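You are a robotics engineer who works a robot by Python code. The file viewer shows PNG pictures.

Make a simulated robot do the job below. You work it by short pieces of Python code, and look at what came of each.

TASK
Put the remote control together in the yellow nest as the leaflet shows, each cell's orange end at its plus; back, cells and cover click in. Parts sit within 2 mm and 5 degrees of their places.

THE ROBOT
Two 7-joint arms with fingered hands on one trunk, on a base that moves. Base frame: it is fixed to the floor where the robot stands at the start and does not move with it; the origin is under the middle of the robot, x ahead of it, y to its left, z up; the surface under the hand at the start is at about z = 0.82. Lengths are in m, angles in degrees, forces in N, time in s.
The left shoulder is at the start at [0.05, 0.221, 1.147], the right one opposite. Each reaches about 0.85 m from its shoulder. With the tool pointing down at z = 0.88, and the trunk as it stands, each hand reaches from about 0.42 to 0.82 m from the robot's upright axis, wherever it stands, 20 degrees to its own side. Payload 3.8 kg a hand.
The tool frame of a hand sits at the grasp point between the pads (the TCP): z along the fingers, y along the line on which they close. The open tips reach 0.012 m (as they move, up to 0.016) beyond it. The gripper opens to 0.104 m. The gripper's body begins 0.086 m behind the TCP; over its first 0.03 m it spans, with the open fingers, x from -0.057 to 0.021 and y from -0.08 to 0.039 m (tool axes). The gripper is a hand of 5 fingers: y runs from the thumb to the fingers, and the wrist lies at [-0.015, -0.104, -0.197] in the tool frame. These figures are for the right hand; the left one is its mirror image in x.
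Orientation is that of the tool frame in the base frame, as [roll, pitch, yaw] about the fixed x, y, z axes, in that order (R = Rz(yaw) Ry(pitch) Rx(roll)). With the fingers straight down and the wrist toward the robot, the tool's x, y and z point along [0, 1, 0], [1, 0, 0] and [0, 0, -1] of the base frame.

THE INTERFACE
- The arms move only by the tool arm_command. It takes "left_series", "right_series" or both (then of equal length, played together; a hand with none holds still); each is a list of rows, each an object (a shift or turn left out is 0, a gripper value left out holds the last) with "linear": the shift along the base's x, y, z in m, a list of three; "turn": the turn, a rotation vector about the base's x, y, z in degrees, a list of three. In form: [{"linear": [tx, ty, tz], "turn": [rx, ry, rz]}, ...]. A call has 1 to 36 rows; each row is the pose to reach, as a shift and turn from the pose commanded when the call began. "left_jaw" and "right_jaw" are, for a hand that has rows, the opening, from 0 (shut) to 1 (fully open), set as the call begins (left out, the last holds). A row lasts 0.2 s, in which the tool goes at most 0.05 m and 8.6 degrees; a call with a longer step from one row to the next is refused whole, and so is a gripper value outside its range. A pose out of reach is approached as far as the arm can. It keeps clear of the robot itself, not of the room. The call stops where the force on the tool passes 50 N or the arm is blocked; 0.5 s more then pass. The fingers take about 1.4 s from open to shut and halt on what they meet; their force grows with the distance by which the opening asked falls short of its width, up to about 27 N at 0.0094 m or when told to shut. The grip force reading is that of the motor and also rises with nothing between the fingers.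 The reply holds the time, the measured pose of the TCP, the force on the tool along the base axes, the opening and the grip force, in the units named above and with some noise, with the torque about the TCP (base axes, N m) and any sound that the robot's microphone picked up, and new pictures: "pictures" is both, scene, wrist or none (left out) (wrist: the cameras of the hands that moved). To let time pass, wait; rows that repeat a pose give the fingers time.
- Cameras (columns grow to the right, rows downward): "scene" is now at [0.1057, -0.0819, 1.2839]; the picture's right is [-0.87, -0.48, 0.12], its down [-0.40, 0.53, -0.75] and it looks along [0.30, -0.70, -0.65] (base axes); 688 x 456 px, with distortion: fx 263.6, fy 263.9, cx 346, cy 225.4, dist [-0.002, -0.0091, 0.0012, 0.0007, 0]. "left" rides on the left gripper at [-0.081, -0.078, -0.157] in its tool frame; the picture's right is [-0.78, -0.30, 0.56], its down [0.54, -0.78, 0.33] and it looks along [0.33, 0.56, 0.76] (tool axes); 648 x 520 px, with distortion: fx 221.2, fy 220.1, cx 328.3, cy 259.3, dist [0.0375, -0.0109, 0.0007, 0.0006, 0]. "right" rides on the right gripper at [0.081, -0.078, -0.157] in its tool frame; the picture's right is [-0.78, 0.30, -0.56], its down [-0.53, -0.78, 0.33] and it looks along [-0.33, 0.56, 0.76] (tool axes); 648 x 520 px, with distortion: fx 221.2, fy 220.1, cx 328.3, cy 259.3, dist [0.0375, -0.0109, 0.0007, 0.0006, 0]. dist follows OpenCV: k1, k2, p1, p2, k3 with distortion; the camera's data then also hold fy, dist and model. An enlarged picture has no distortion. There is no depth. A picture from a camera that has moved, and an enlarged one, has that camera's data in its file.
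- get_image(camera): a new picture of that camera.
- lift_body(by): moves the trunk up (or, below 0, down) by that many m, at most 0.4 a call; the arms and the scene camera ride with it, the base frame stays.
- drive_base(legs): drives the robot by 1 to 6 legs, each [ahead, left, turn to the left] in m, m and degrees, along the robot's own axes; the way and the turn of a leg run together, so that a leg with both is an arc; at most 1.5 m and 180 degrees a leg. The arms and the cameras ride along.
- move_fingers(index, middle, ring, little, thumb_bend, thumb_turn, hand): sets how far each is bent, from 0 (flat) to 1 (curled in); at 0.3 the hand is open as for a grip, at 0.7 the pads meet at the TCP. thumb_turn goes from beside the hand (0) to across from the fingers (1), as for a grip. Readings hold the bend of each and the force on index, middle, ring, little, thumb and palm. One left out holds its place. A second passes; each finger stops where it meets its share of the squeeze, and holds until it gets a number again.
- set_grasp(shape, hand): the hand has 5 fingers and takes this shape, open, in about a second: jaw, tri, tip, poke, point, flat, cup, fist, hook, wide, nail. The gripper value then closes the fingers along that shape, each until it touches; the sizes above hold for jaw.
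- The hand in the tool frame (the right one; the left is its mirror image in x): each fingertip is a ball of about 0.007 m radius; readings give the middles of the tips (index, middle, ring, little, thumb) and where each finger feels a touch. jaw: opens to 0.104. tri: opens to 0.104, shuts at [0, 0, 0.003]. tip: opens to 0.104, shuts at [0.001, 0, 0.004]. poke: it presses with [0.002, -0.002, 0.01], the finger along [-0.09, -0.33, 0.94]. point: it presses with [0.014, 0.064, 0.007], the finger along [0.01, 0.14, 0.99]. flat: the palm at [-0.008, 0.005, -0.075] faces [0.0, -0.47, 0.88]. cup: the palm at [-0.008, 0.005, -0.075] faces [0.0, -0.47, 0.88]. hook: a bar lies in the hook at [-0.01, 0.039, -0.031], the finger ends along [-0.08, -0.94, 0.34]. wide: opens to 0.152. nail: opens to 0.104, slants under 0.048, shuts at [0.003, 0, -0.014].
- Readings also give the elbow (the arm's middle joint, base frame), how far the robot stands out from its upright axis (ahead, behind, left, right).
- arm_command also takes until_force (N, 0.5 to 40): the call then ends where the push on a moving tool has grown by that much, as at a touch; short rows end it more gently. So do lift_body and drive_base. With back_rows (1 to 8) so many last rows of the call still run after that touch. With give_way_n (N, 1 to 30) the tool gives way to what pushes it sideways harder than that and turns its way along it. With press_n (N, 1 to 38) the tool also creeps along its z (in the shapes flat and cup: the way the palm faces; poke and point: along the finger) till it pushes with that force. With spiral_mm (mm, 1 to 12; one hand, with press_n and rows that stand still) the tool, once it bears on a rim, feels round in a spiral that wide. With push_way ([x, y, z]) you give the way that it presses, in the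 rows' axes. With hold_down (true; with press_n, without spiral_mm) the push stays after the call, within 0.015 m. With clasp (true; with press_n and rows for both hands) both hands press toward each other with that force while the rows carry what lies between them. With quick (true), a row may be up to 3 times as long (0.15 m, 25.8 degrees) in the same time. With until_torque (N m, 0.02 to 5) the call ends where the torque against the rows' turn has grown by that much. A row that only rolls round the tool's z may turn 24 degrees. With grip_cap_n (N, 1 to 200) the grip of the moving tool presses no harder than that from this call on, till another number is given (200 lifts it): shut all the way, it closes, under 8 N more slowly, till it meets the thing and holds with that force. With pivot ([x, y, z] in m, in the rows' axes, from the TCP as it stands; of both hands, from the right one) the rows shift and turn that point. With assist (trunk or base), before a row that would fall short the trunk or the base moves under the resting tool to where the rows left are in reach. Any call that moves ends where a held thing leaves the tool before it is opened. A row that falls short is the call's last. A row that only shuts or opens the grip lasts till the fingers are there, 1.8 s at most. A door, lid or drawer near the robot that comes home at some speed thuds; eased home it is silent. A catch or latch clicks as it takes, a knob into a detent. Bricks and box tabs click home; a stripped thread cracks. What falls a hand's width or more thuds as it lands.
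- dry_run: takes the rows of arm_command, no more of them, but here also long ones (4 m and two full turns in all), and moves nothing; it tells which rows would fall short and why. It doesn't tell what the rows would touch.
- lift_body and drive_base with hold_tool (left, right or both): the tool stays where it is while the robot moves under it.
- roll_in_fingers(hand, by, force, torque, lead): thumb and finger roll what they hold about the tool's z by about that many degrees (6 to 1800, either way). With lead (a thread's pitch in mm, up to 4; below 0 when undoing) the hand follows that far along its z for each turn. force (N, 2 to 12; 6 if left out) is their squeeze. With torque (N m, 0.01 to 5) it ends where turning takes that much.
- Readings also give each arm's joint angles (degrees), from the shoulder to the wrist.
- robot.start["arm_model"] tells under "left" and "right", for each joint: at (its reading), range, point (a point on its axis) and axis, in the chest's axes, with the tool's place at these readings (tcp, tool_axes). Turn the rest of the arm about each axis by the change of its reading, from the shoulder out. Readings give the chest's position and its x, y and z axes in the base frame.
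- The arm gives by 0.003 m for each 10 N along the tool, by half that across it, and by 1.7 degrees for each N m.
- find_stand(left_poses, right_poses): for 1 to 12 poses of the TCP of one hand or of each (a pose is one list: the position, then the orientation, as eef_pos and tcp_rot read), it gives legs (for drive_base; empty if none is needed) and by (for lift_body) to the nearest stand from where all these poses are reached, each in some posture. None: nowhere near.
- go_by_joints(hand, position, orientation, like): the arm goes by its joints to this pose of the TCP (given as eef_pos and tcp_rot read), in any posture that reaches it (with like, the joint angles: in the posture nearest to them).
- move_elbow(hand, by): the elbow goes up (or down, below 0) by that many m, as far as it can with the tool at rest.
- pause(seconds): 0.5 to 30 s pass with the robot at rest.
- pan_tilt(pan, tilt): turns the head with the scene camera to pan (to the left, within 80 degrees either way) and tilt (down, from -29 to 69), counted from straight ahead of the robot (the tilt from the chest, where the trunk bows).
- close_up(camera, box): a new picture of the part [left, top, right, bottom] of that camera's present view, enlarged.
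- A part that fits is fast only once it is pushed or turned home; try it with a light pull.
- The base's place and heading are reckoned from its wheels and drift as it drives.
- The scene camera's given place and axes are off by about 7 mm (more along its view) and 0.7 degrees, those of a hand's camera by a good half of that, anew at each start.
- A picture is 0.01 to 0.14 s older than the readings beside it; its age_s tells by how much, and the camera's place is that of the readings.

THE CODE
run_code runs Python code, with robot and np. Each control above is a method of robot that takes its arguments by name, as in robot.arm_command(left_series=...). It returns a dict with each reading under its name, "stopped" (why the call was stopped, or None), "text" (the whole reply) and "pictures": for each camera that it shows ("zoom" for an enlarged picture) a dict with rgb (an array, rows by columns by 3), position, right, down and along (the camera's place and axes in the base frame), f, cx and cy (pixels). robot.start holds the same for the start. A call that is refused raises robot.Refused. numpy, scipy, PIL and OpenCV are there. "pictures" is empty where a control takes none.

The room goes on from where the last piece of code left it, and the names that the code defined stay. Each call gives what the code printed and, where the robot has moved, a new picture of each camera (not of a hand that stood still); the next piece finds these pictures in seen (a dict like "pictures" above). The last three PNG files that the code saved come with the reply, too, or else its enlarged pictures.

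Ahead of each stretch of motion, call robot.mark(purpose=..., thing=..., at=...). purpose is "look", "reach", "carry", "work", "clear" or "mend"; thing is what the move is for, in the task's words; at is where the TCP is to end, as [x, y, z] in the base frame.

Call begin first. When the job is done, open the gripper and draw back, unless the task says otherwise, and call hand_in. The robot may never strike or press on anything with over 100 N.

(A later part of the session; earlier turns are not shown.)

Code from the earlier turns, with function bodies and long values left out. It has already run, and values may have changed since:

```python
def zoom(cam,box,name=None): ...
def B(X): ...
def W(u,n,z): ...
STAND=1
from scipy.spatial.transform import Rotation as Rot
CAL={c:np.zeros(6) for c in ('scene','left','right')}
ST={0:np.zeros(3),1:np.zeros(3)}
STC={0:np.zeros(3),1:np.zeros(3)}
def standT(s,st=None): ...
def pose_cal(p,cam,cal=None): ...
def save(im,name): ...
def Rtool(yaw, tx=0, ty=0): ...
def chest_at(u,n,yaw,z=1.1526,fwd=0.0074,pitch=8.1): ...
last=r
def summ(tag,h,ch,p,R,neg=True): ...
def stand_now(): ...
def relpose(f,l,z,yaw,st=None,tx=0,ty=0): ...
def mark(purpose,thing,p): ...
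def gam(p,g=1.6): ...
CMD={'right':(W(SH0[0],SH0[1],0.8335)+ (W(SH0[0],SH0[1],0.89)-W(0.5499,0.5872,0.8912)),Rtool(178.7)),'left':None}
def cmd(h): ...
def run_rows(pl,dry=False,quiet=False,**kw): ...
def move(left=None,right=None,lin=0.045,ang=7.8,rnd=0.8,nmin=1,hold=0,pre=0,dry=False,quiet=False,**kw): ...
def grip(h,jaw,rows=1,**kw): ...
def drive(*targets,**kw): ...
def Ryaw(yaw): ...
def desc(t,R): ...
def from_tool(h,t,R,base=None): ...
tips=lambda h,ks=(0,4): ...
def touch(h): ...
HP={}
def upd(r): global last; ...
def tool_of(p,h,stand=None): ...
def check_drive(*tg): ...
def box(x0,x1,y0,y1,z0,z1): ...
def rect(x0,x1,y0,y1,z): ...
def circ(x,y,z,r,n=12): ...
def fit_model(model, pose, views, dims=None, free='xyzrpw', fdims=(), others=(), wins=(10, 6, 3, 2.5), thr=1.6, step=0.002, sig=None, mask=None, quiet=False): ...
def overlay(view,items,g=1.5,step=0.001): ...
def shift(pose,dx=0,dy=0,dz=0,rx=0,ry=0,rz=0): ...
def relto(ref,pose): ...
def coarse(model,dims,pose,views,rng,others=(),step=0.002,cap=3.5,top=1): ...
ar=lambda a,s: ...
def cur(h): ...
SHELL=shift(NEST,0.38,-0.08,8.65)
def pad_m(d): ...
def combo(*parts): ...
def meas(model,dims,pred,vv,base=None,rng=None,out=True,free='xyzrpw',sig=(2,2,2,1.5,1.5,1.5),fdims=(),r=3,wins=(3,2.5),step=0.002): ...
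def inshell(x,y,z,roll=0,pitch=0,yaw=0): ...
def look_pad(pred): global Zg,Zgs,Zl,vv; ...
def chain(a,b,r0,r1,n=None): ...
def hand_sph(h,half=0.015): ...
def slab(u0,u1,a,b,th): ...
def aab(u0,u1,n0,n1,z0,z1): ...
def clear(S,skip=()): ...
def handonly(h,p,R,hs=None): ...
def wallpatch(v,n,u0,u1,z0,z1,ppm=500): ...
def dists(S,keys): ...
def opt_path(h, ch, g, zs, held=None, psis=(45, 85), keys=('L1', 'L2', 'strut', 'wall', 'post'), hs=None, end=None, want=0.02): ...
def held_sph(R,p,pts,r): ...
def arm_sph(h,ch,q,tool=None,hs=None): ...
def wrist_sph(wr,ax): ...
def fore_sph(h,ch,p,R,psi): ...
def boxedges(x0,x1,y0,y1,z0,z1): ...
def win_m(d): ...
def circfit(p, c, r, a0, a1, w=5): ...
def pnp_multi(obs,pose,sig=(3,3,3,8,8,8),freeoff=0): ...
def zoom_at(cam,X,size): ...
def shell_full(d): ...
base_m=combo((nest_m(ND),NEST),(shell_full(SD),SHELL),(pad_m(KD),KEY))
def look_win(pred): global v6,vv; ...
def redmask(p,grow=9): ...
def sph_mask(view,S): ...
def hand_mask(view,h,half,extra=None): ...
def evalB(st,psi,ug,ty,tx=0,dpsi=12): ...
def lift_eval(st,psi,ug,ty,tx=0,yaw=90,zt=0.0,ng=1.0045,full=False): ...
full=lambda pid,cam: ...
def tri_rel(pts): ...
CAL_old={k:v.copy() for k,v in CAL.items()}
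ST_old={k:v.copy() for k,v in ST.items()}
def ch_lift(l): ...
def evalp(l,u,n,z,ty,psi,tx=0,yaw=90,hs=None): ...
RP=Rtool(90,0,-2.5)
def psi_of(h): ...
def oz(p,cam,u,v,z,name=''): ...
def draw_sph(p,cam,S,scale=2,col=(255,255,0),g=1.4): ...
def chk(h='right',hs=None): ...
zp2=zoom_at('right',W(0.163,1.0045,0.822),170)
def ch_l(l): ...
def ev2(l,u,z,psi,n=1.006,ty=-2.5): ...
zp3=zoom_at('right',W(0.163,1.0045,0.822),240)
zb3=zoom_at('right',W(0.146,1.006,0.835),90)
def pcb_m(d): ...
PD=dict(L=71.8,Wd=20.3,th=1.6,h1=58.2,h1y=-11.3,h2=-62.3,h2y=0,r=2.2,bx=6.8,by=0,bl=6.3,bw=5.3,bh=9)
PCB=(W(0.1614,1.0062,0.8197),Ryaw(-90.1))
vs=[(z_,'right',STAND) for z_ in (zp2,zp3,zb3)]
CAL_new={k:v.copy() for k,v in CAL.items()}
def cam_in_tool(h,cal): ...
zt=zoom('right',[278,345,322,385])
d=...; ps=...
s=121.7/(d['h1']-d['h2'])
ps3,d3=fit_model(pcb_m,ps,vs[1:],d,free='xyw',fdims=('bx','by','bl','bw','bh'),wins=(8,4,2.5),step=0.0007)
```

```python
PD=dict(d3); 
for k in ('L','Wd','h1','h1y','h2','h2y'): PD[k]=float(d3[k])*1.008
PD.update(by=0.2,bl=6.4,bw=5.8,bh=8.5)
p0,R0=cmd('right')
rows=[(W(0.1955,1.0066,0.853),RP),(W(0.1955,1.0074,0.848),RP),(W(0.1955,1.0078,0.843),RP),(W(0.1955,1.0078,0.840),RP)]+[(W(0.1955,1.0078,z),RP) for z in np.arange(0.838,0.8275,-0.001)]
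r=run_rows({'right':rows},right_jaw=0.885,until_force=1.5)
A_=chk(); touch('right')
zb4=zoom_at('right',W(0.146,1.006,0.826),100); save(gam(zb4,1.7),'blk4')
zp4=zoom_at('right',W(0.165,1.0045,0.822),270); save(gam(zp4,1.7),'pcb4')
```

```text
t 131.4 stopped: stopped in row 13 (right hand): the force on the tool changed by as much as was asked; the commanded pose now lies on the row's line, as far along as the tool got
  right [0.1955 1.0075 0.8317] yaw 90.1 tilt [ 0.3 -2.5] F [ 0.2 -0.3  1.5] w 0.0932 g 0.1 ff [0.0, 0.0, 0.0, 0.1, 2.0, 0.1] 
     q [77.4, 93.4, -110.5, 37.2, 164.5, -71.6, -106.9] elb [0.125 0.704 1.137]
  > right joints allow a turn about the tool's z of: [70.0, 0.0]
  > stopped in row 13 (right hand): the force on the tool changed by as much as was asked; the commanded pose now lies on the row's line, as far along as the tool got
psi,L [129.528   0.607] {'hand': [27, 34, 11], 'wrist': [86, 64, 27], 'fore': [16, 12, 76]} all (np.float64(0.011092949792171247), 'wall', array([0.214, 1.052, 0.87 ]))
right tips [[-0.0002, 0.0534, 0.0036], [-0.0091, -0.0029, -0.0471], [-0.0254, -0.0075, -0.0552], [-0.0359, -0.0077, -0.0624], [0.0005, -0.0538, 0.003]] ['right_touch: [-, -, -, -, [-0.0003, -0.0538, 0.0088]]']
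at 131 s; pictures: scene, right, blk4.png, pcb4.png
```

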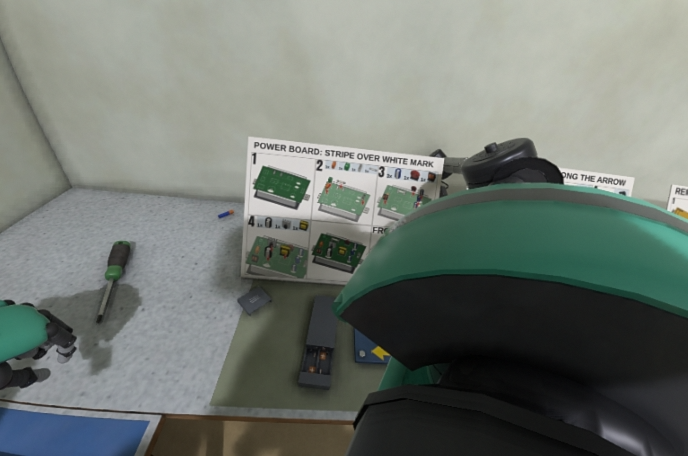

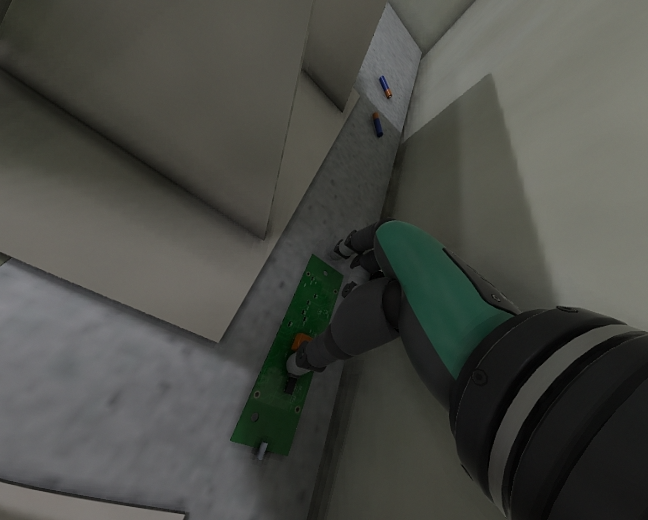

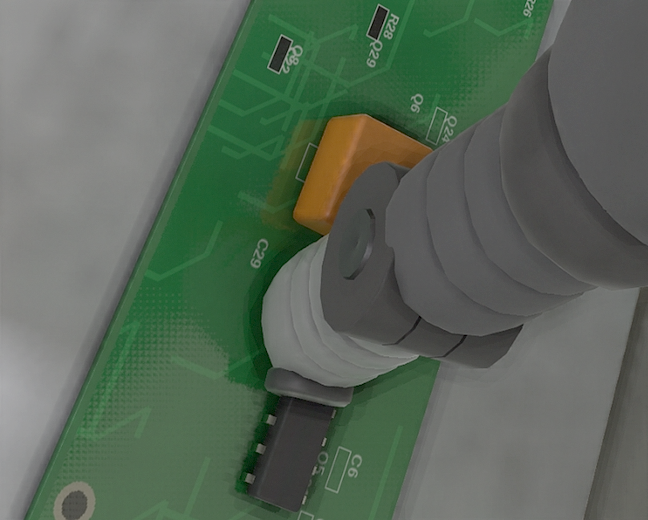

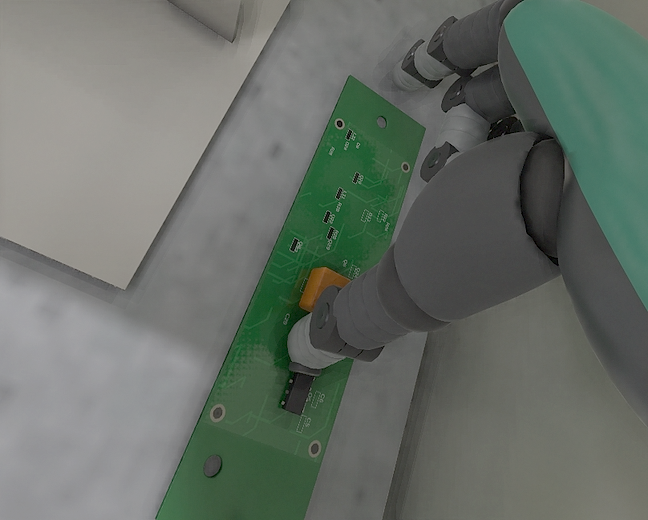

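```python
r=run_rows({'right':[(W(0.1955,1.0074,0.8345),RP),(W(0.1955,1.0074,0.8350),RP)]})
touch('right')
r=grip('right',0.0,rows=1,grip_cap_n=6)
touch('right'); print(last['right_bend'])
zp5=zoom_at('right',W(0.185,1.0045,0.822),230); save(gam(zp5,1.7),'pcb5')
```

```text
t 132.1 stopped: None
  right [0.1956 1.0079 0.8341] yaw 90.1 tilt [-0.3 -2.4] F [-0.1 -0.4 -0.1] w 0.0916 g 0.0 ff [0.0, 0.0, 0.1, 0.1, 0.0, 0.0] 
     q [77.6, 93.6, -110.2, 37.3, 164.5, -71.9, -106.8] elb [0.124 0.704 1.137]
  > right joints allow a turn about the tool's z of: [70.0, 0.0]
right tips [[-0.0002, 0.0534, 0.0036], [-0.0091, -0.0029, -0.0471], [-0.0254, -0.0075, -0.0552], [-0.0359, -0.0077, -0.0624], [0.0005, -0.0538, 0.003]] []
t 134.4 stopped: stopped in row 1 (right hand): the held thing left the tool; the commanded pose is now the measured one
  right [0.1952 1.0079 0.8344] yaw 90.1 tilt [-0.2 -2.4] F [-0.5  0.4  0.2] w 0.032 g 6.2 ff [0.0, 0.1, 0.0, 0.0, 0.1, 0.0] 
     q [77.6, 93.5, -110.2, 37.2, 164.4, -72.0, -106.8] elb [0.124 0.704 1.137]
  > right joints allow a turn about the tool's z of: [200.0, 0.0]
  > stopped in row 1 (right hand): the held thing left the tool; the commanded pose is now the measured one
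right tips [[0.0002, 0.0165, 0.0025], [-0.0095, -0.0029, -0.0541], [-0.0234, -0.0078, -0.0619], [-0.0363, -0.0083, -0.0677], [0.0006, -0.024, 0.0019]] []
[0.64, 0.98, 1.0, 1.0, 0.56, 1.0]
at 134 s; pictures: scene, right, pcb5.png
```

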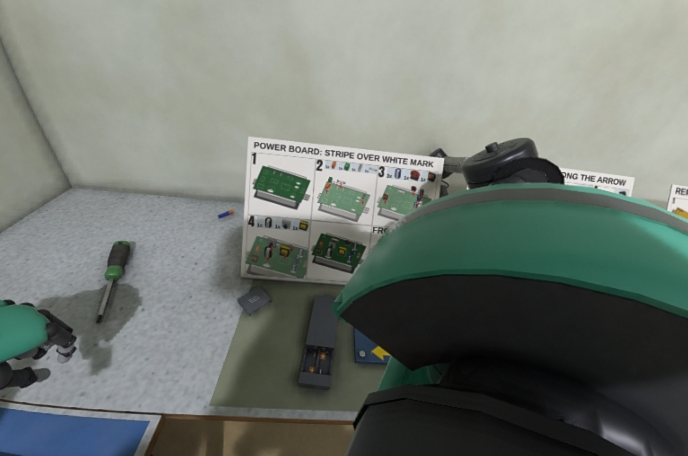

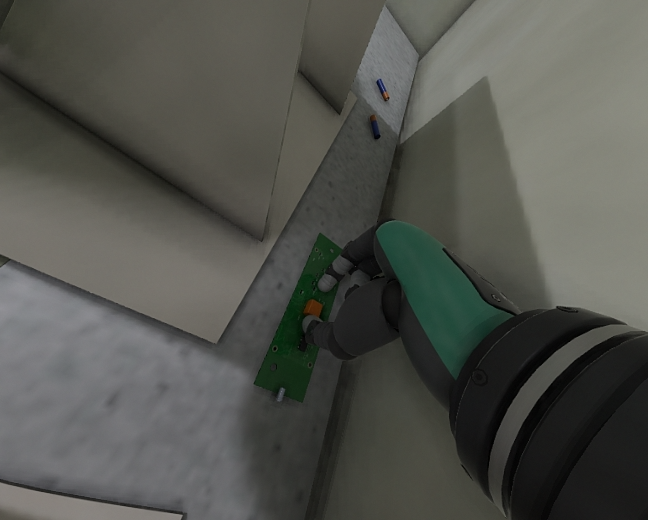

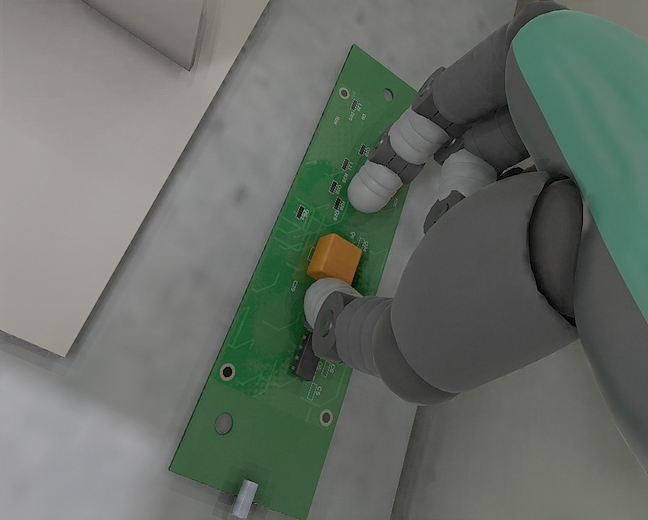

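```python
v=(zp5,'right',STAND); hand_mask(v,'right',0.014)
pr=shift(ps3,-31,0,0)
c=coarse(pcb_m,PD,pr,[v],dict(x=ar(6,0.5),y=ar(4,0.5),w=ar(3,0.5)),step=0.001)
ps5,_=fit_model(pcb_m,c,[v],PD,free='xyzw',wins=(4,2.5),step=0.001)
save(overlay(v,[(pcb_m(PD),ps5)]),'a')
tp,tR=tool_of(zp5,'right')
print('block in tool',(tR.T@(shift(ps5,PD['bx'],PD['by'],1.6+PD['bh'])[0]-tp)*1000).round(1),'board top',(tR.T@(shift(ps5,PD['bx'],PD['by'],1.6)[0]-tp)*1000).round(1))
zb5=zoom_at('right',W(0.19,1.007,0.828),70); save(gam(zb5,1.7),'blk5')
```

```text
fit [ 193.2 1006.3  818.7] yaw -89.20 pitch(x end up) 0.0 roll(y side up) 0.0 {} n 343 inl 0.87 med 0.08
block in tool [ 1.3 -8.8  5.6] board top [ 1.6 -8.8 14.1]
at 135 s; pictures: a.png, blk5.png
```

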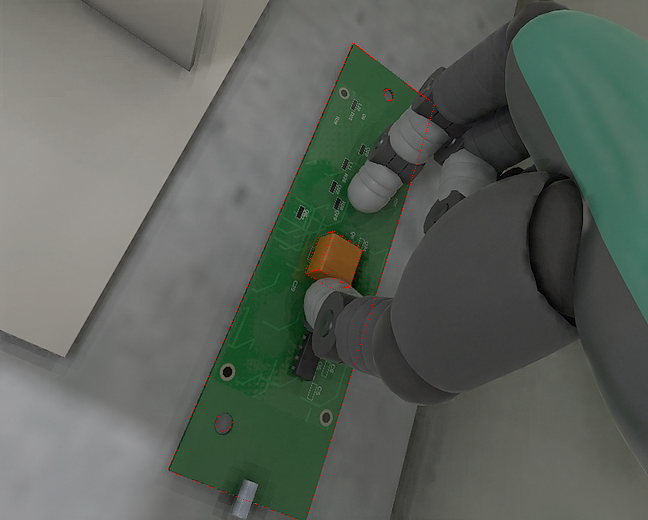

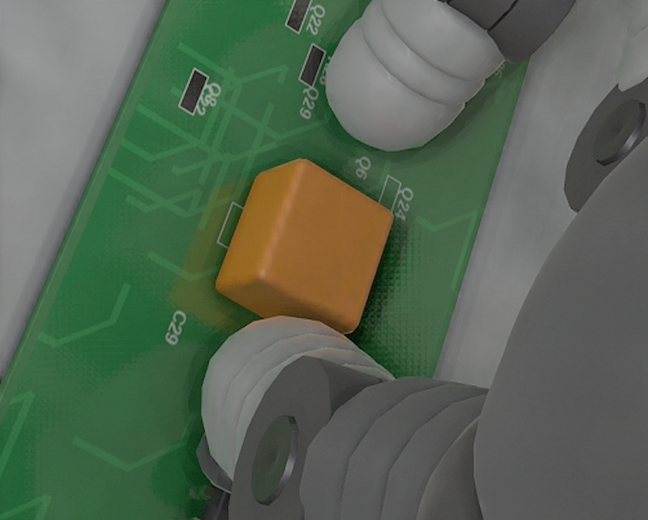

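```python
r=run_rows({'right':[(W(0.1950,1.0074,z),RP) for z in (0.8338,0.8332,0.8328)]},right_jaw=0.34,until_force=1.5,grip_cap_n=9)
touch('right')
r=grip('right',0.0,rows=1)
touch('right'); print(last['right_bend'])
zp5=zoom_at('right',W(0.195,1.0045,0.822),230); save(gam(zp5,1.7),'pcb5')
zb5=zoom_at('right',W(0.195,1.007,0.828),70); save(gam(zb5,1.7),'blk5')
```

```text
t 135.6 stopped: stopped in row 1 (right hand): the force on the tool changed by as much as was asked; the commanded pose now lies on the row's line, as far along as the tool got
  right [0.1956 1.0087 0.8345] yaw 90.1 tilt [-0.3 -2.5] F [-0.1 -0.2 -0.5] w 0.0393 g 0.1 ff [0.1, 0.0, 0.0, 0.0, 0.1, 0.0] 
     q [77.6, 93.6, -110.1, 37.2, 164.3, -72.0, -106.8] elb [0.124 0.704 1.137]
  > right joints allow a turn about the tool's z of: [200.0, 0.0]
  > stopped in row 1 (right hand): the force on the tool changed by as much as was asked; the commanded pose now lies on the row's line, as far along as the tool got
right tips [[-0.0005, 0.0261, 0.0047], [-0.0084, -0.0034, -0.0475], [-0.0248, -0.0071, -0.055], [-0.0356, -0.0093, -0.0618], [-0.0006, -0.0284, 0.0028]] []
t 137.7 stopped: None
  right [0.1964 1.0084 0.8342] yaw 90.1 tilt [-0.3 -2.5] F [ 0.2 -0.5  1. ] w 0.0079 g 8.8 ff [9.0, 0.0, 0.0, 0.0, 8.3, 0.0] 
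     q [77.6, 93.6, -110.0, 37.2, 164.3, -72.0, -106.8] elb [0.124 0.704 1.137]
  > right joints allow a turn about the tool's z of: [200.0, 0.0]
right tips [[0.0016, 0.0112, 0.0044], [-0.008, -0.0027, -0.0528], [-0.0246, -0.0068, -0.0614], [-0.0362, -0.008, -0.0669], [-0.0001, -0.0117, 0.0024]] ['right_touch: [[0.0013, 0.0071, 0.0042], -, -, -, [-0.0004, -0.0058, 0.0047]]']
[0.66, 0.97, 0.99, 1.0, 0.67, 1.0]
at 138 s; pictures: scene, right, pcb5.png, blk5.png
```

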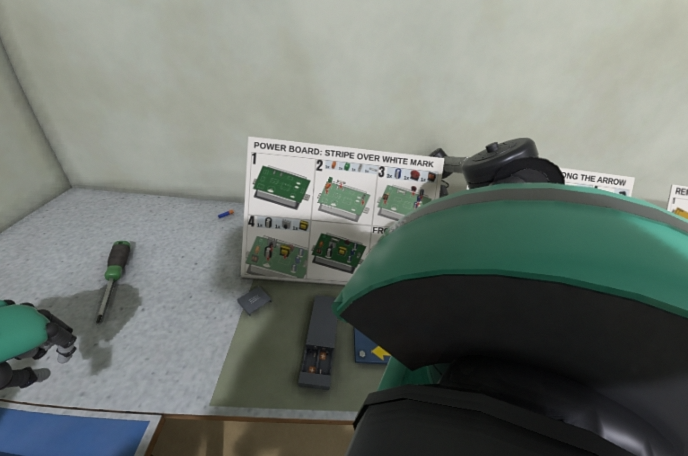

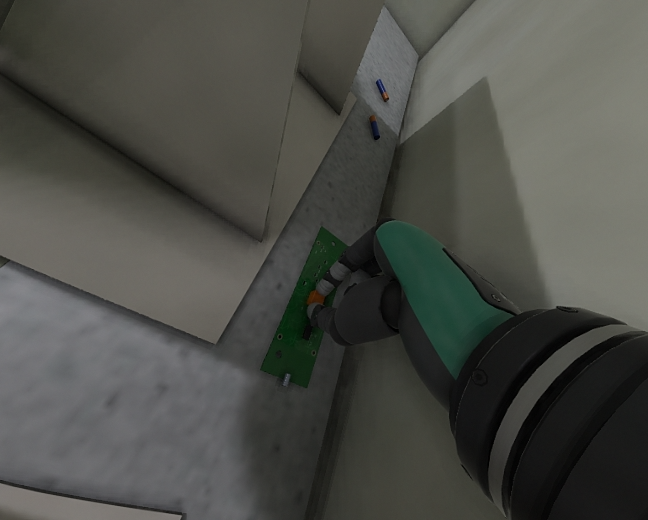

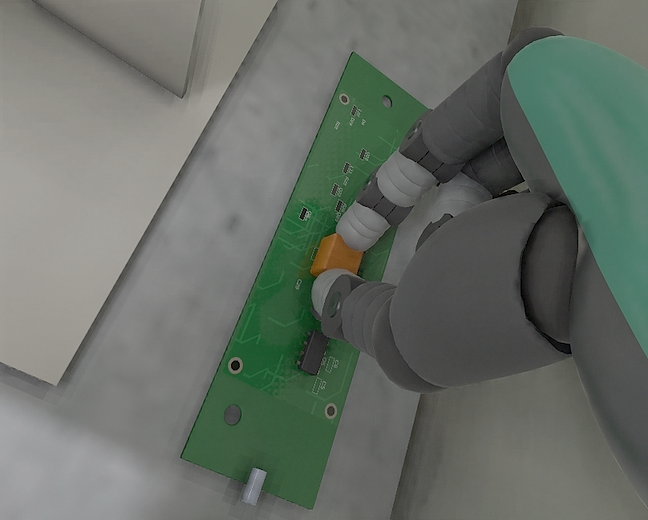

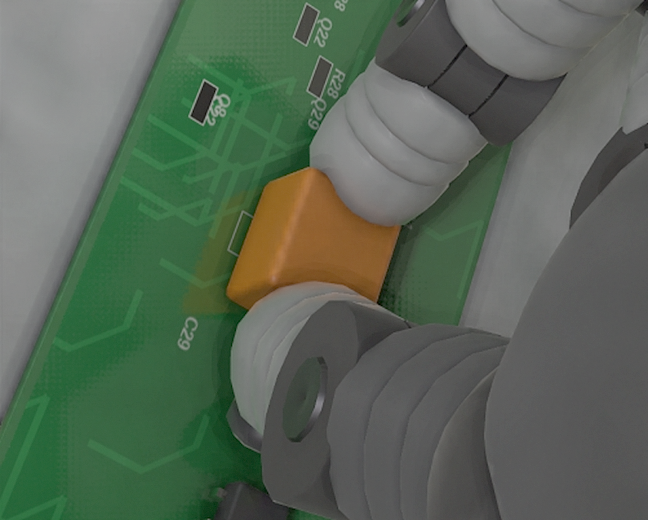

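```python
mark('carry','green board',inshell(0,0,18)[0])
r=run_rows({'right':[(W(0.1958,1.0070,z),RP) for z in (0.836,0.839,0.843,0.846)]})
touch('right')
zp6=zoom_at('right',W(0.195,1.0045,0.834),230); save(gam(zp6,1.7),'pcb6')
zb6=zoom_at('right',W(0.195,1.007,0.84),70); save(gam(zb6,1.7),'blk6')
def inhand_fit(z_,h,model,dims,pred,half,rng=None,sig=(3,3,3,4,4,4),quiet=False,step=0.001):
    v=(z_,h,STAND); hand_mask(v,h,half); tp=tool_of(z_,h)
    pr=from_tool(h,*pred,base=tp)
    c=coarse(model,dims,pr,[v],rng or dict(x=ar(2,0.5),y=ar(2,0.5),z=ar(2,1),p=ar(3,1),w=ar(2,1)),step=step)
    ps,_=fit_model(model,c,[v],dims,wins=(4,2.5),step=step,sig=sig,quiet=quiet)
    ih=(tp[1].T@(ps[0]-tp[0]),tp[1].T@ps[1]); print('in hand',(ih[0]*1000).round(1),'vs pred',relto(pred,ih)); return ih,ps,v
tp=tool_of(zp5,'right'); pr5=shift(ps5,-8.8,0,0); IH0=(tp[1].T@(pr5[0]-tp[0]),tp[1].T@pr5[1])
IH5,_,_=inhand_fit(zp5,'right',pcb_m,PD,IH0,0.005)
IH6,ps6,v6=inhand_fit(zp6,'right',pcb_m,PD,IH5,0.005); save(overlay(v6,[(pcb_m(PD),ps6)]),'a')
```

```text
t 138.9 stopped: None
  right [0.1952 1.0084 0.8449] yaw 90.1 tilt [-0.2 -2.5] F [ 0.7 -0.6  0.1] w 0.0073 g 9.3 ff [8.2, 0.0, 0.1, 0.0, 8.2, 0.0] 
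     q [78.5, 95.5, -106.9, 39.5, 160.0, -72.2, -104.6] elb [0.12  0.702 1.144]
  > right joints allow a turn about the tool's z of: [130.0, -10.0]
right tips [[0.0016, 0.0112, 0.0044], [-0.008, -0.0023, -0.0581], [-0.0251, -0.0047, -0.0655], [-0.0377, -0.0064, -0.0698], [-0.0001, -0.0117, 0.0024]] ['right_touch: [[0.0012, 0.0062, 0.0038], -, -, -, [0.0004, -0.006, 0.0042]]']
fit [ 203.5 1007.3  818.4] yaw -88.65 pitch(x end up) -0.1 roll(y side up) 0.3 {} n 336 inl 0.89 med 0.06
in hand [ 2.3  7.2 16.4] vs pred [-1.5   1.22 -0.33  0.35  0.08  0.55]
fit [ 201.8 1007.3  829.3] yaw -88.68 pitch(x end up) 1.0 roll(y side up) 0.5 {} n 302 inl 0.88 med 0.14
in hand [ 2.4  7.  16.1] vs pred [ 0.25 -0.12  0.3   0.17 -0.99 -0.02]
at 139 s; pictures: scene, right, pcb6.png, blk6.png, a.png
```

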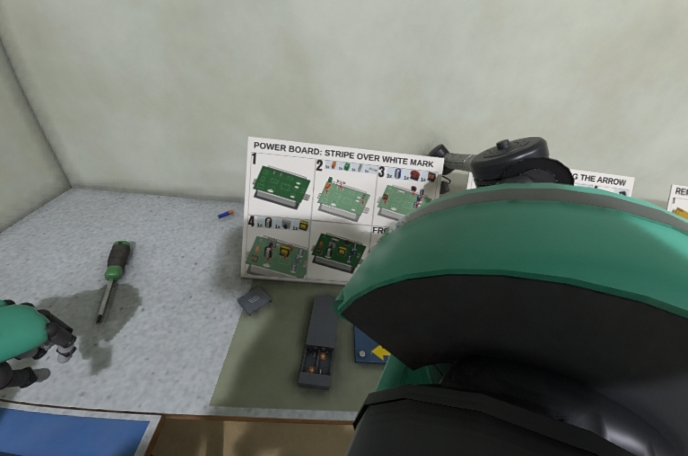

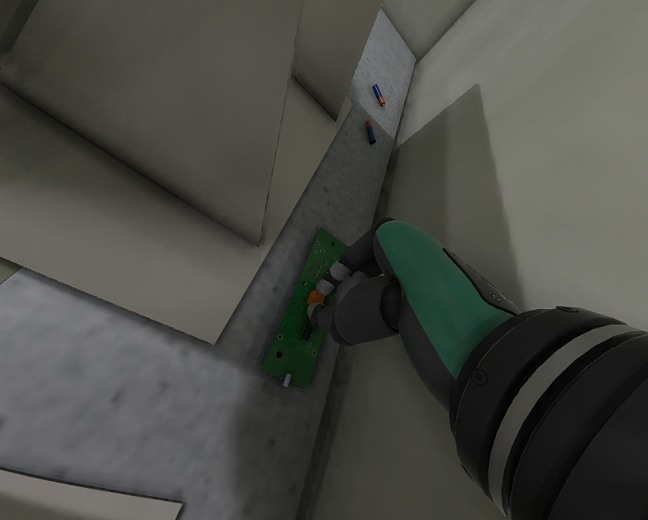

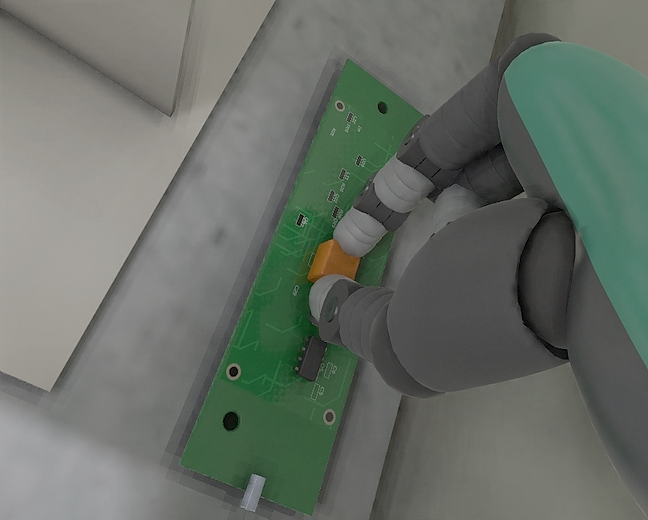

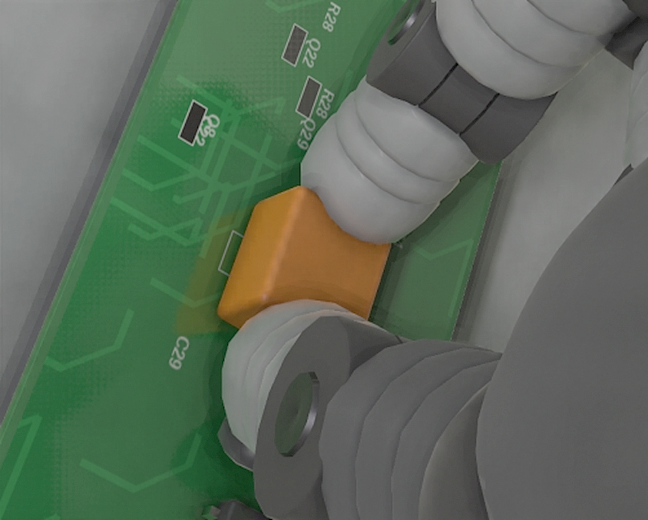

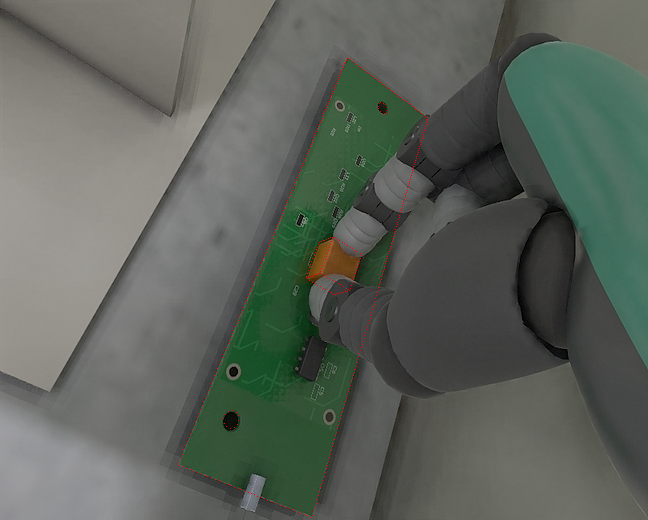

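```python
pts=[(0.1955,1.0065,0.857),(0.1955,1.006,0.870),(0.195,1.006,0.882),(0.1895,1.0055,0.897),(0.183,1.0045,0.915),(0.182,1.003,0.94),(0.182,1.0,0.97),(0.183,0.993,1.005),(0.185,0.986,1.04),(0.187,0.980,1.075),(0.189,0.975,1.105),(0.19,0.972,1.125),(0.19,0.970,1.135)]
rows=[(W(*p),RP) for p in pts]
held=np.array([[x,y,0.016,0.004] for x in (-0.019,0.023) for y in np.linspace(-0.07,0.08,6)])
HP5=np.vstack([hand_sph('right',0.007),held])
print([round(1000*clear(handonly('right',*q,HP5))[0]) for q in rows])
run_rows({'right':rows},dry=True)
r=run_rows({'right':rows}); touch('right'); A_=chk(hs=HP5)
```

```text
[12, 11, 8, 9, 14, 16, 19, 26, 33, 39, 33, 38, 43]
rows 13 every row is in reach
t 142.0 stopped: None
  right [0.1874 0.9698 1.1334] yaw 90.0 tilt [ 0.3 -2.4] F [-0.6 -0.4  0.1] w 0.0073 g 9.1 ff [8.3, 0.0, 0.0, 0.0, 8.2, 0.1] 
     q [68.8, 107.1, -37.9, 49.6, 117.8, -103.6, -72.5] elb [0.084 0.67  1.204]
  > right joints allow a turn about the tool's z of: [220.0, -10.0]
right tips [[0.0016, 0.0112, 0.0044], [-0.008, -0.0023, -0.0581], [-0.0251, -0.0047, -0.0655], [-0.0377, -0.0064, -0.0698], [-0.0001, -0.0117, 0.0024]] ['right_touch: [[0.0015, 0.0068, 0.0039], -, -, -, [-0.0005, -0.0068, 0.0043]]']
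psi,L [71.608  0.588] {'hand': [42, 62, 49], 'wrist': [229, 214, 64], 'fore': [187, 190, 113]} all (np.float64(0.04176279136880033), 'L1', array([0.267, 0.947, 1.116]))
at 142 s; pictures: scene, right
```

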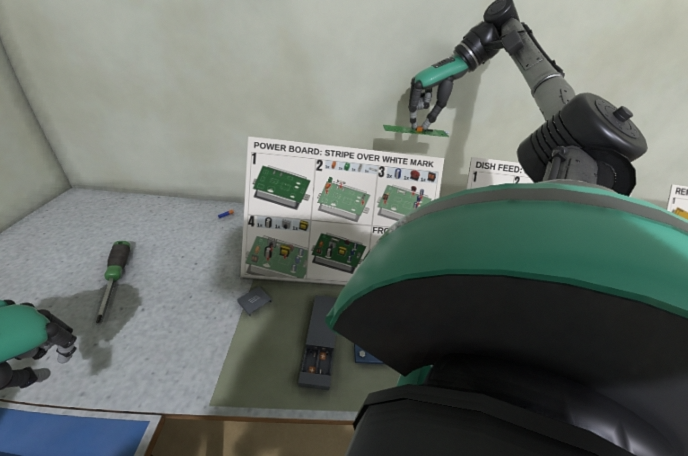

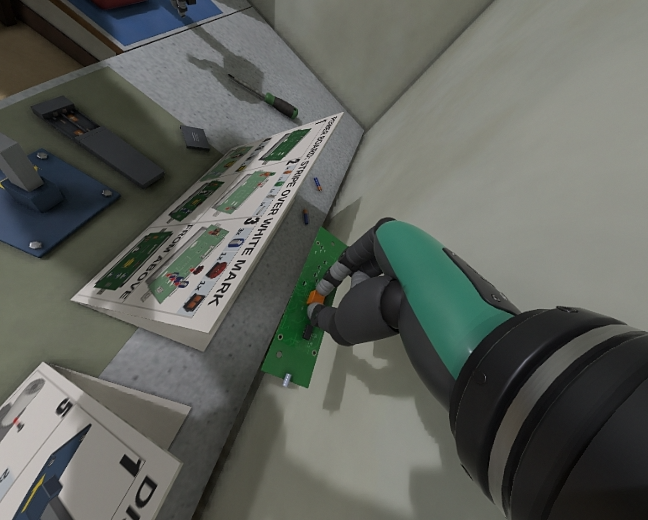

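```python
for stn in ((-0.37,0.10,0),(-0.30,0.10,0),(-0.30,0.12,0)):
    c=chest_at(*stn); summ('place %s'%(stn,),'right',c,(-0.373,0.595,0.848),RP); summ(' hover','right',c,(-0.373,0.595,0.99),RP)
    summ(' obs','left',c,(-0.21,0.675,0.98),Rtool(-10)); summ(' back','right',c,(-0.37,0.595,0.85),Rtool(0)); summ(' backL','left',c,(-0.37,0.595,0.85),Rtool(0))
st=stand_now()
Rc=relpose(0.48,-0.07,1.0,85,ty=-2.5); Lc=relpose(0.46,0.17,0.99,-15)
print(B(Rc[0]),B(Lc[0]))
pl=move(right=[(W(0.40,0.78,1.135),Rtool(110,0,-2.5)),Rc],left=[(W(0.76,0.43,0.97),Rtool(5)),Lc],lin=0.04,dry=True)
print([round(1000*clear(handonly('right',*q,HP5))[0]) for q in pl['right']])
print([round(1000*clear(handonly('left',*q))[0]) for q in pl['left']])
def hh(a,b): return (np.linalg.norm(a[:,None,:3]-b[None,:,:3],axis=2)-a[:,None,3]-b[None,:,3]).min()
print([round(1000*hh(handonly('right',*a,HP5),handonly('left',*b))) for a,b in zip(pl['right'],pl['left'])])
check_drive((0.12,0.09,35),(-0.35,0.10,0))
check_drive((0.10,0.10,28),(-0.35,0.10,0))
```

```text
place (-0.37, 0.1, 0) psi -20 130 best 80 [ 79.  34. -82.  90.  96. -57. -42.] m 54.0 elbow [-0.73  0.39  1.07]
 hover psi 10 130 best 90 [102.  36. -89.  93. 113. -62. -38.] m 51.0 elbow [-0.74  0.4   1.17]
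 obs psi -20 130 best 80 [ 89.  51. -74. 104.  61. -73.  44.] m 40.0 elbow [0.06 0.35 1.12]
 back psi -10 150 best 90 [ 90.  28. -98. 108.  42. -78.  89.] m 36.0 elbow [-0.7   0.42  1.1 ]
 backL psi -10 150 best 90 [ 90.  28. -98. 108.  42. -78.  89.] m 36.0 elbow [-0.04  0.42  1.1 ]
place (-0.3, 0.1, 0) psi -10 130 best 80 [ 76.  44. -78.  94. 100. -60. -50.] m 50.0 elbow [-0.7   0.36  1.07]
 hover psi 20 130 best 90 [103.  46. -89.  96. 117. -64. -45.] m 47.0 elbow [-0.71  0.37  1.17]
 obs psi -10 140 best 90 [101.  41. -89. 101.  63. -70.  55.] m 43.0 elbow [0.09 0.39 1.16]
 back psi -20 140 best 70 [ 66.  40. -73. 115.  31. -84.  71.] m 29.0 elbow [-0.68  0.36  1.02]
 backL psi -10 160 best 100 [  98.   13. -106.   98.   49.  -75.   97.] m 36.0 elbow [-0.04  0.44  1.14]
place (-0.3, 0.12, 0) psi -10 130 best 70 [ 64.  44. -64.  99.  91. -66. -47.] m 45.0 elbow [-0.7   0.36  1.03]
 hover psi 20 130 best 80 [ 91.  48. -74. 102. 108. -70. -40.] m 42.0 elbow [-0.72  0.38  1.13]
 obs psi -10 140 best 90 [101.  43. -89. 106.  63. -71.  57.] m 38.0 elbow [0.1  0.4  1.16]
 back psi -20 140 best 60 [ 54.  38. -62. 119.  25. -89.  66.] m 25.0 elbow [-0.68  0.35  0.98]
 backL psi -10 170 best 100 [  98.   13. -107.  102.   49.  -77.   99.] m 36.0 elbow [-0.04  0.46  1.14]
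[0.7104 0.5189 1.    ] [0.8076 0.2985 0.99  ]
rows 19 every row is in reach
[34, 29, 31, 31, 41, 58, 78, 95, 108, 120, 131, 143, 158, 171, 186, 152, 113, 84, 69]
[66, 64, 62, 57, 48, 40, 30, 20, 12, 2, -4, -10, -16, -21, -26, -30, -35, -37, -38]
[573, 544, 513, 482, 452, 422, 393, 364, 337, 311, 286, 262, 239, 217, 196, 176, 157, 144, 138]
(0.12, 0.09, 35) clear 0.043
(-0.35, 0.1, 0) clear 0.047
(0.1, 0.1, 28) clear 0.018
(-0.35, 0.1, 0) clear 0.062
at 142 s; pictures: scene
```

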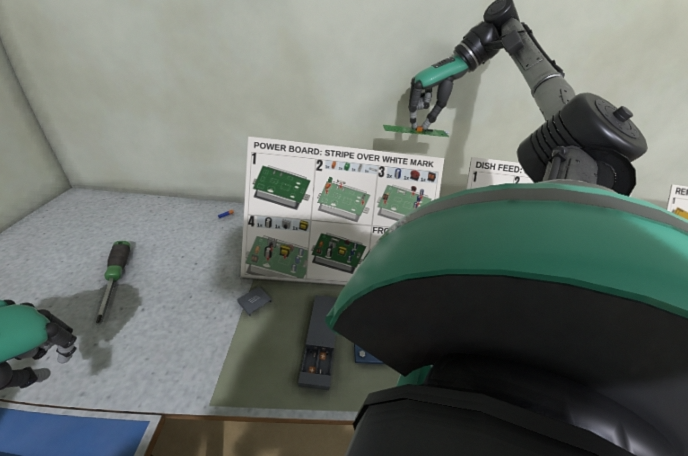

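```python
Lc=relpose(0.42,0.15,1.0,-25); Rc=relpose(0.48,-0.07,1.0,85,ty=-2.5)
pl=move(right=[(W(0.40,0.78,1.135),Rtool(110,0,-2.5)),Rc],left=[(W(0.735,0.43,0.97),Rtool(0)),Lc],lin=0.04,dry=True)
print([round(1000*clear(handonly('left',*q))[0]) for q in pl['left']])
print([round(1000*hh(handonly('right',*a,HP5),handonly('left',*b))) for a,b in zip(pl['right'],pl['left'])])
r=run_rows(pl); touch('right')
```

```text
rows 19 every row is in reach
[67, 67, 67, 65, 60, 55, 49, 42, 38, 32, 27, 23, 19, 16, 13, 10, 7, 5, 4]
[572, 541, 508, 475, 442, 410, 379, 348, 318, 290, 263, 238, 214, 191, 169, 148, 131, 121, 117]
t 146.4 stopped: None
  left [0.7628 0.297  0.9999] yaw 36.5 tilt [0.1 0.2] F [-0.1  0.5  0. ] w 0.0101 g 0.1 ff [0.0, 0.1, 0.1, 0.0, 0.0, 0.0] 
     q [44.5, 48.0, -22.7, 136.1, 57.2, -96.7, 30.1] elb [ 0.695 -0.06   1.003]
  right [0.7097 0.5199 1.    ] yaw 146.2 tilt [-0.  -2.4] F [-0.6 -0.8  0.4] w 0.0072 g 8.5 ff [8.3, 0.1, 0.0, 0.1, 8.2, 0.1] 
     q [79.6, 44.7, -59.4, 102.8, 97.8, -76.5, -31.4] elb [0.364 0.715 1.092]
  > left joints allow a turn about the tool's z of: [210.0, -150.0]
  > right joints allow a turn about the tool's z of: [210.0, -140.0]
right tips [[0.0016, 0.0112, 0.0044], [-0.008, -0.0023, -0.0581], [-0.0251, -0.0045, -0.0666], [-0.0367, -0.0049, -0.0693], [0.0006, -0.0113, 0.0036]] ['right_touch: [[0.0009, 0.0064, 0.0036], -, -, -, [0.0006, -0.0065, 0.0045]]']
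at 146 s; pictures: scene, right, left
```

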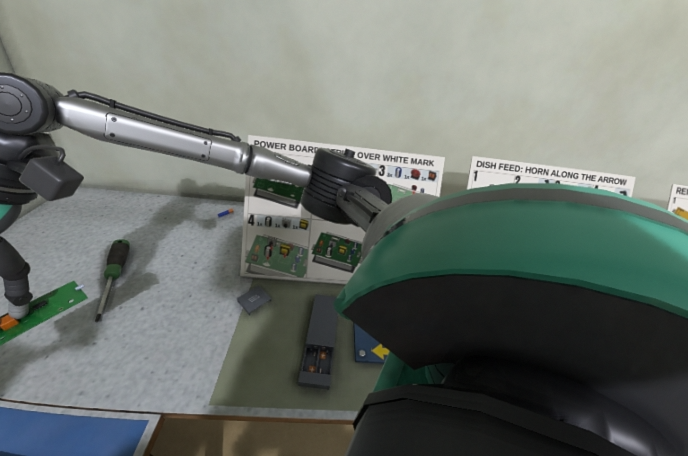

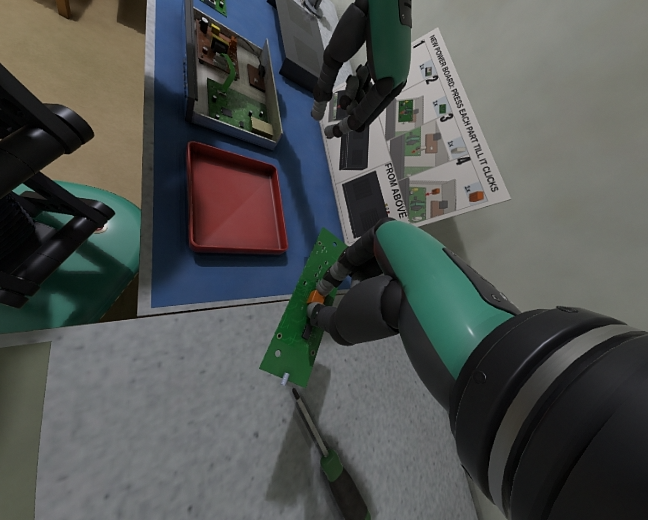

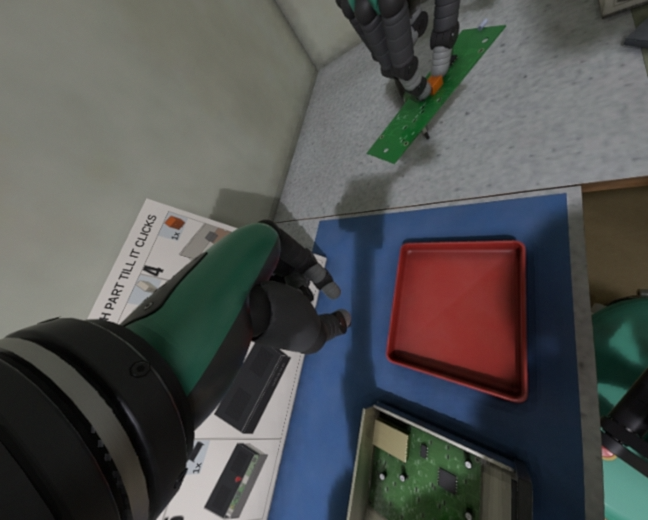

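```python
r=drive((0.12,0.09,35),(-0.35,0.10,0)); touch('right')
r=upd(robot.pan_tilt(pan=-3,tilt=32))
```

```text
t 151.4 stopped: None
  left [-0.2116  0.5316  0.9996] yaw -24.4 tilt [0.2 0.1] F [-0.3 -0.4  0.1] w 0.0101 g 0.1 ff [0.0, 0.0, 0.0, 0.0, 0.1, 0.1] 
     q [44.6, 48.0, -22.7, 136.0, 57.1, -96.7, 30.0] elb [0.066 0.296 1.   ]
  right [-0.4323  0.5934  0.9997] yaw 85.4 tilt [-0.  -2.5] F [-0.2 -0.2 -0.3] w 0.0072 g 8.8 ff [8.5, 0.0, 0.0, 0.0, 8.3, 0.0] 
     q [79.6, 44.7, -59.4, 102.8, 97.8, -76.5, -31.4] elb [-0.773  0.385  1.091]
stand [-0.366  0.111  0.852] out [0.544, 0.375, 0.508, 0.485]
right tips [[0.0016, 0.0112, 0.0044], [-0.008, -0.0023, -0.0581], [-0.0251, -0.0045, -0.0666], [-0.0367, -0.0049, -0.0693], [0.0006, -0.0113, 0.0036]] ['right_touch: [[0.0011, 0.0068, 0.0038], -, -, -, [0.0008, -0.0062, 0.0044]]']
at 153 s; pictures: scene, right, left
```

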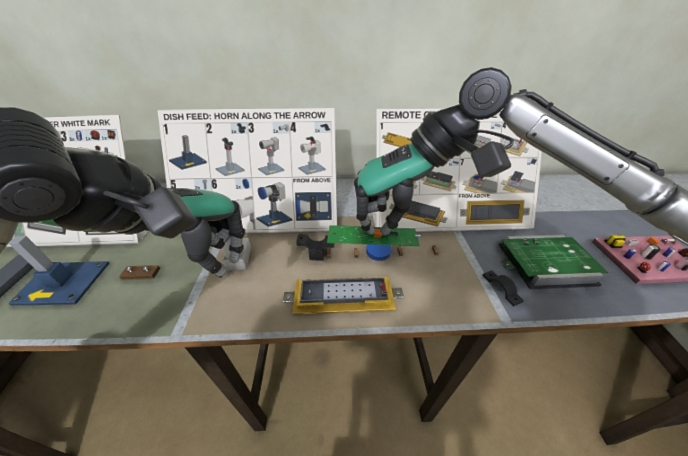

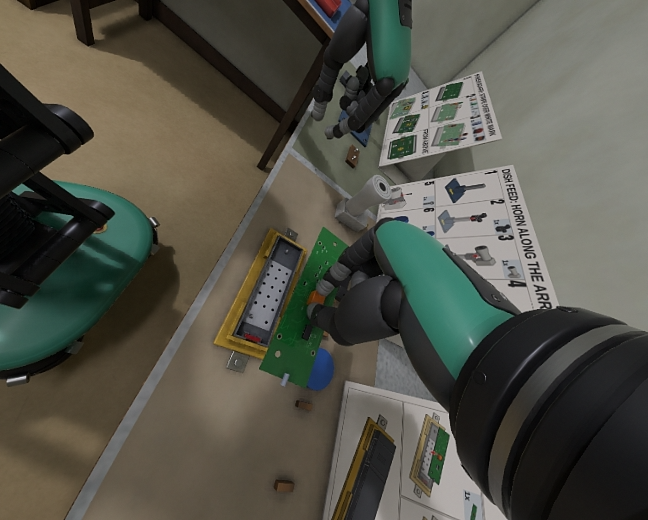

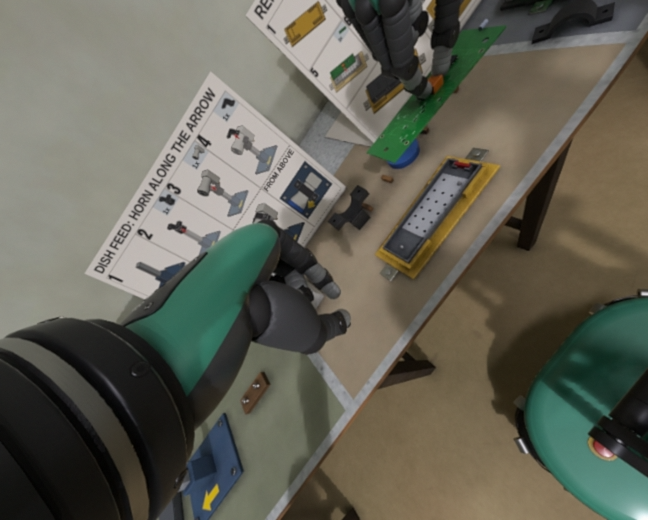

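```python
def views_at(X,sizes):
    return [(zoom_at(c,X,s),c,STAND) for c,s in sizes.items()]
def set_stand_from(ps,target):
    # change ST[STAND] so that pose ps (measured in the present world) becomes target
    D=target[1]@ps[1].T; a=np.arctan2(D[1,0],D[0,0]); Rz=Rot.from_rotvec([0,0,a]).as_matrix()
    Rs,ts=standT(STAND); R2=Rz@Rs; t2=Rz@(ts-ps[0])+target[0]; c=STC[STAND]; v=t2-(c-R2@c)
    ST[STAND]=np.array([v[0],v[1],ST[STAND][2]+a]); CMD.update(left=None,right=None)
def reloc(model=None,sizes=dict(scene=150,left=190,right=190),rng=25):
    model=model or base_m
    vv=views_at(SHELL[0],sizes)
    for v in vv:
        ex=None
        v[0]['_mask']=sph_mask(v,np.vstack([handonly(h,*cur(h)) for h in ('left','right')]))
    c=coarse(model,{},SHELL,vv,dict(x=ar(rng,1.5),y=ar(rng,1.5),w=ar(2,0.5)),step=0.003)
    c=coarse(model,{},c,vv,dict(x=ar(2,0.5),y=ar(2,0.5),w=ar(0.5,0.25)),step=0.003)
    ps,_=fit_model(model,c,vv,{},free='xyzw',wins=(5,3)); print('offset',relto(SHELL,ps))
    set_stand_from(ps,SHELL)
    for v,nm in zip(vv,'abc'):
        print(v[1],relto(SHELL,fit_model(model,coarse(model,{},SHELL,[v],dict(x=ar(3,0.5),y=ar(3,0.5))),[v],{},free='xyw',wins=(3,2.5),quiet=True)[0]))
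        save(overlay(v,[(model({}),SHELL)]),nm)
    print('stand',np.round(stand_now(),4)); return vv
vv=reloc()
zi=zoom_at('right',cur('right')[0]+W(0,0,-0.012),230); IH,psI,vI=inhand_fit(zi,'right',pcb_m,PD,IH6,0.005)
```

```text
fit [-377.8  597.   826.3] yaw -89.48 pitch(x end up) 0.0 roll(y side up) 0.0 {} n 2725 inl 0.69 med 0.58
offset [ 6.39  2.07 -1.54  0.    0.   -0.08]
scene [-0.39 -1.37  0.    0.    0.    0.04]
left [-1.13 -0.14  0.    0.    0.    0.13]
right [ 0.39 -0.45  0.    0.    0.   -0.02]
stand [-0.3604  0.1093  0.93  ]
fit [-419.4  591.5  982. ] yaw -94.09 pitch(x end up) -1.1 roll(y side up) 0.7 {} n 305 inl 0.94 med 0.10
in hand [ 1.4  7.4 17.3] vs pred [-0.49  1.04 -1.11  0.28  2.2  -0.67]
at 153 s; pictures: a.png, b.png, c.png
```

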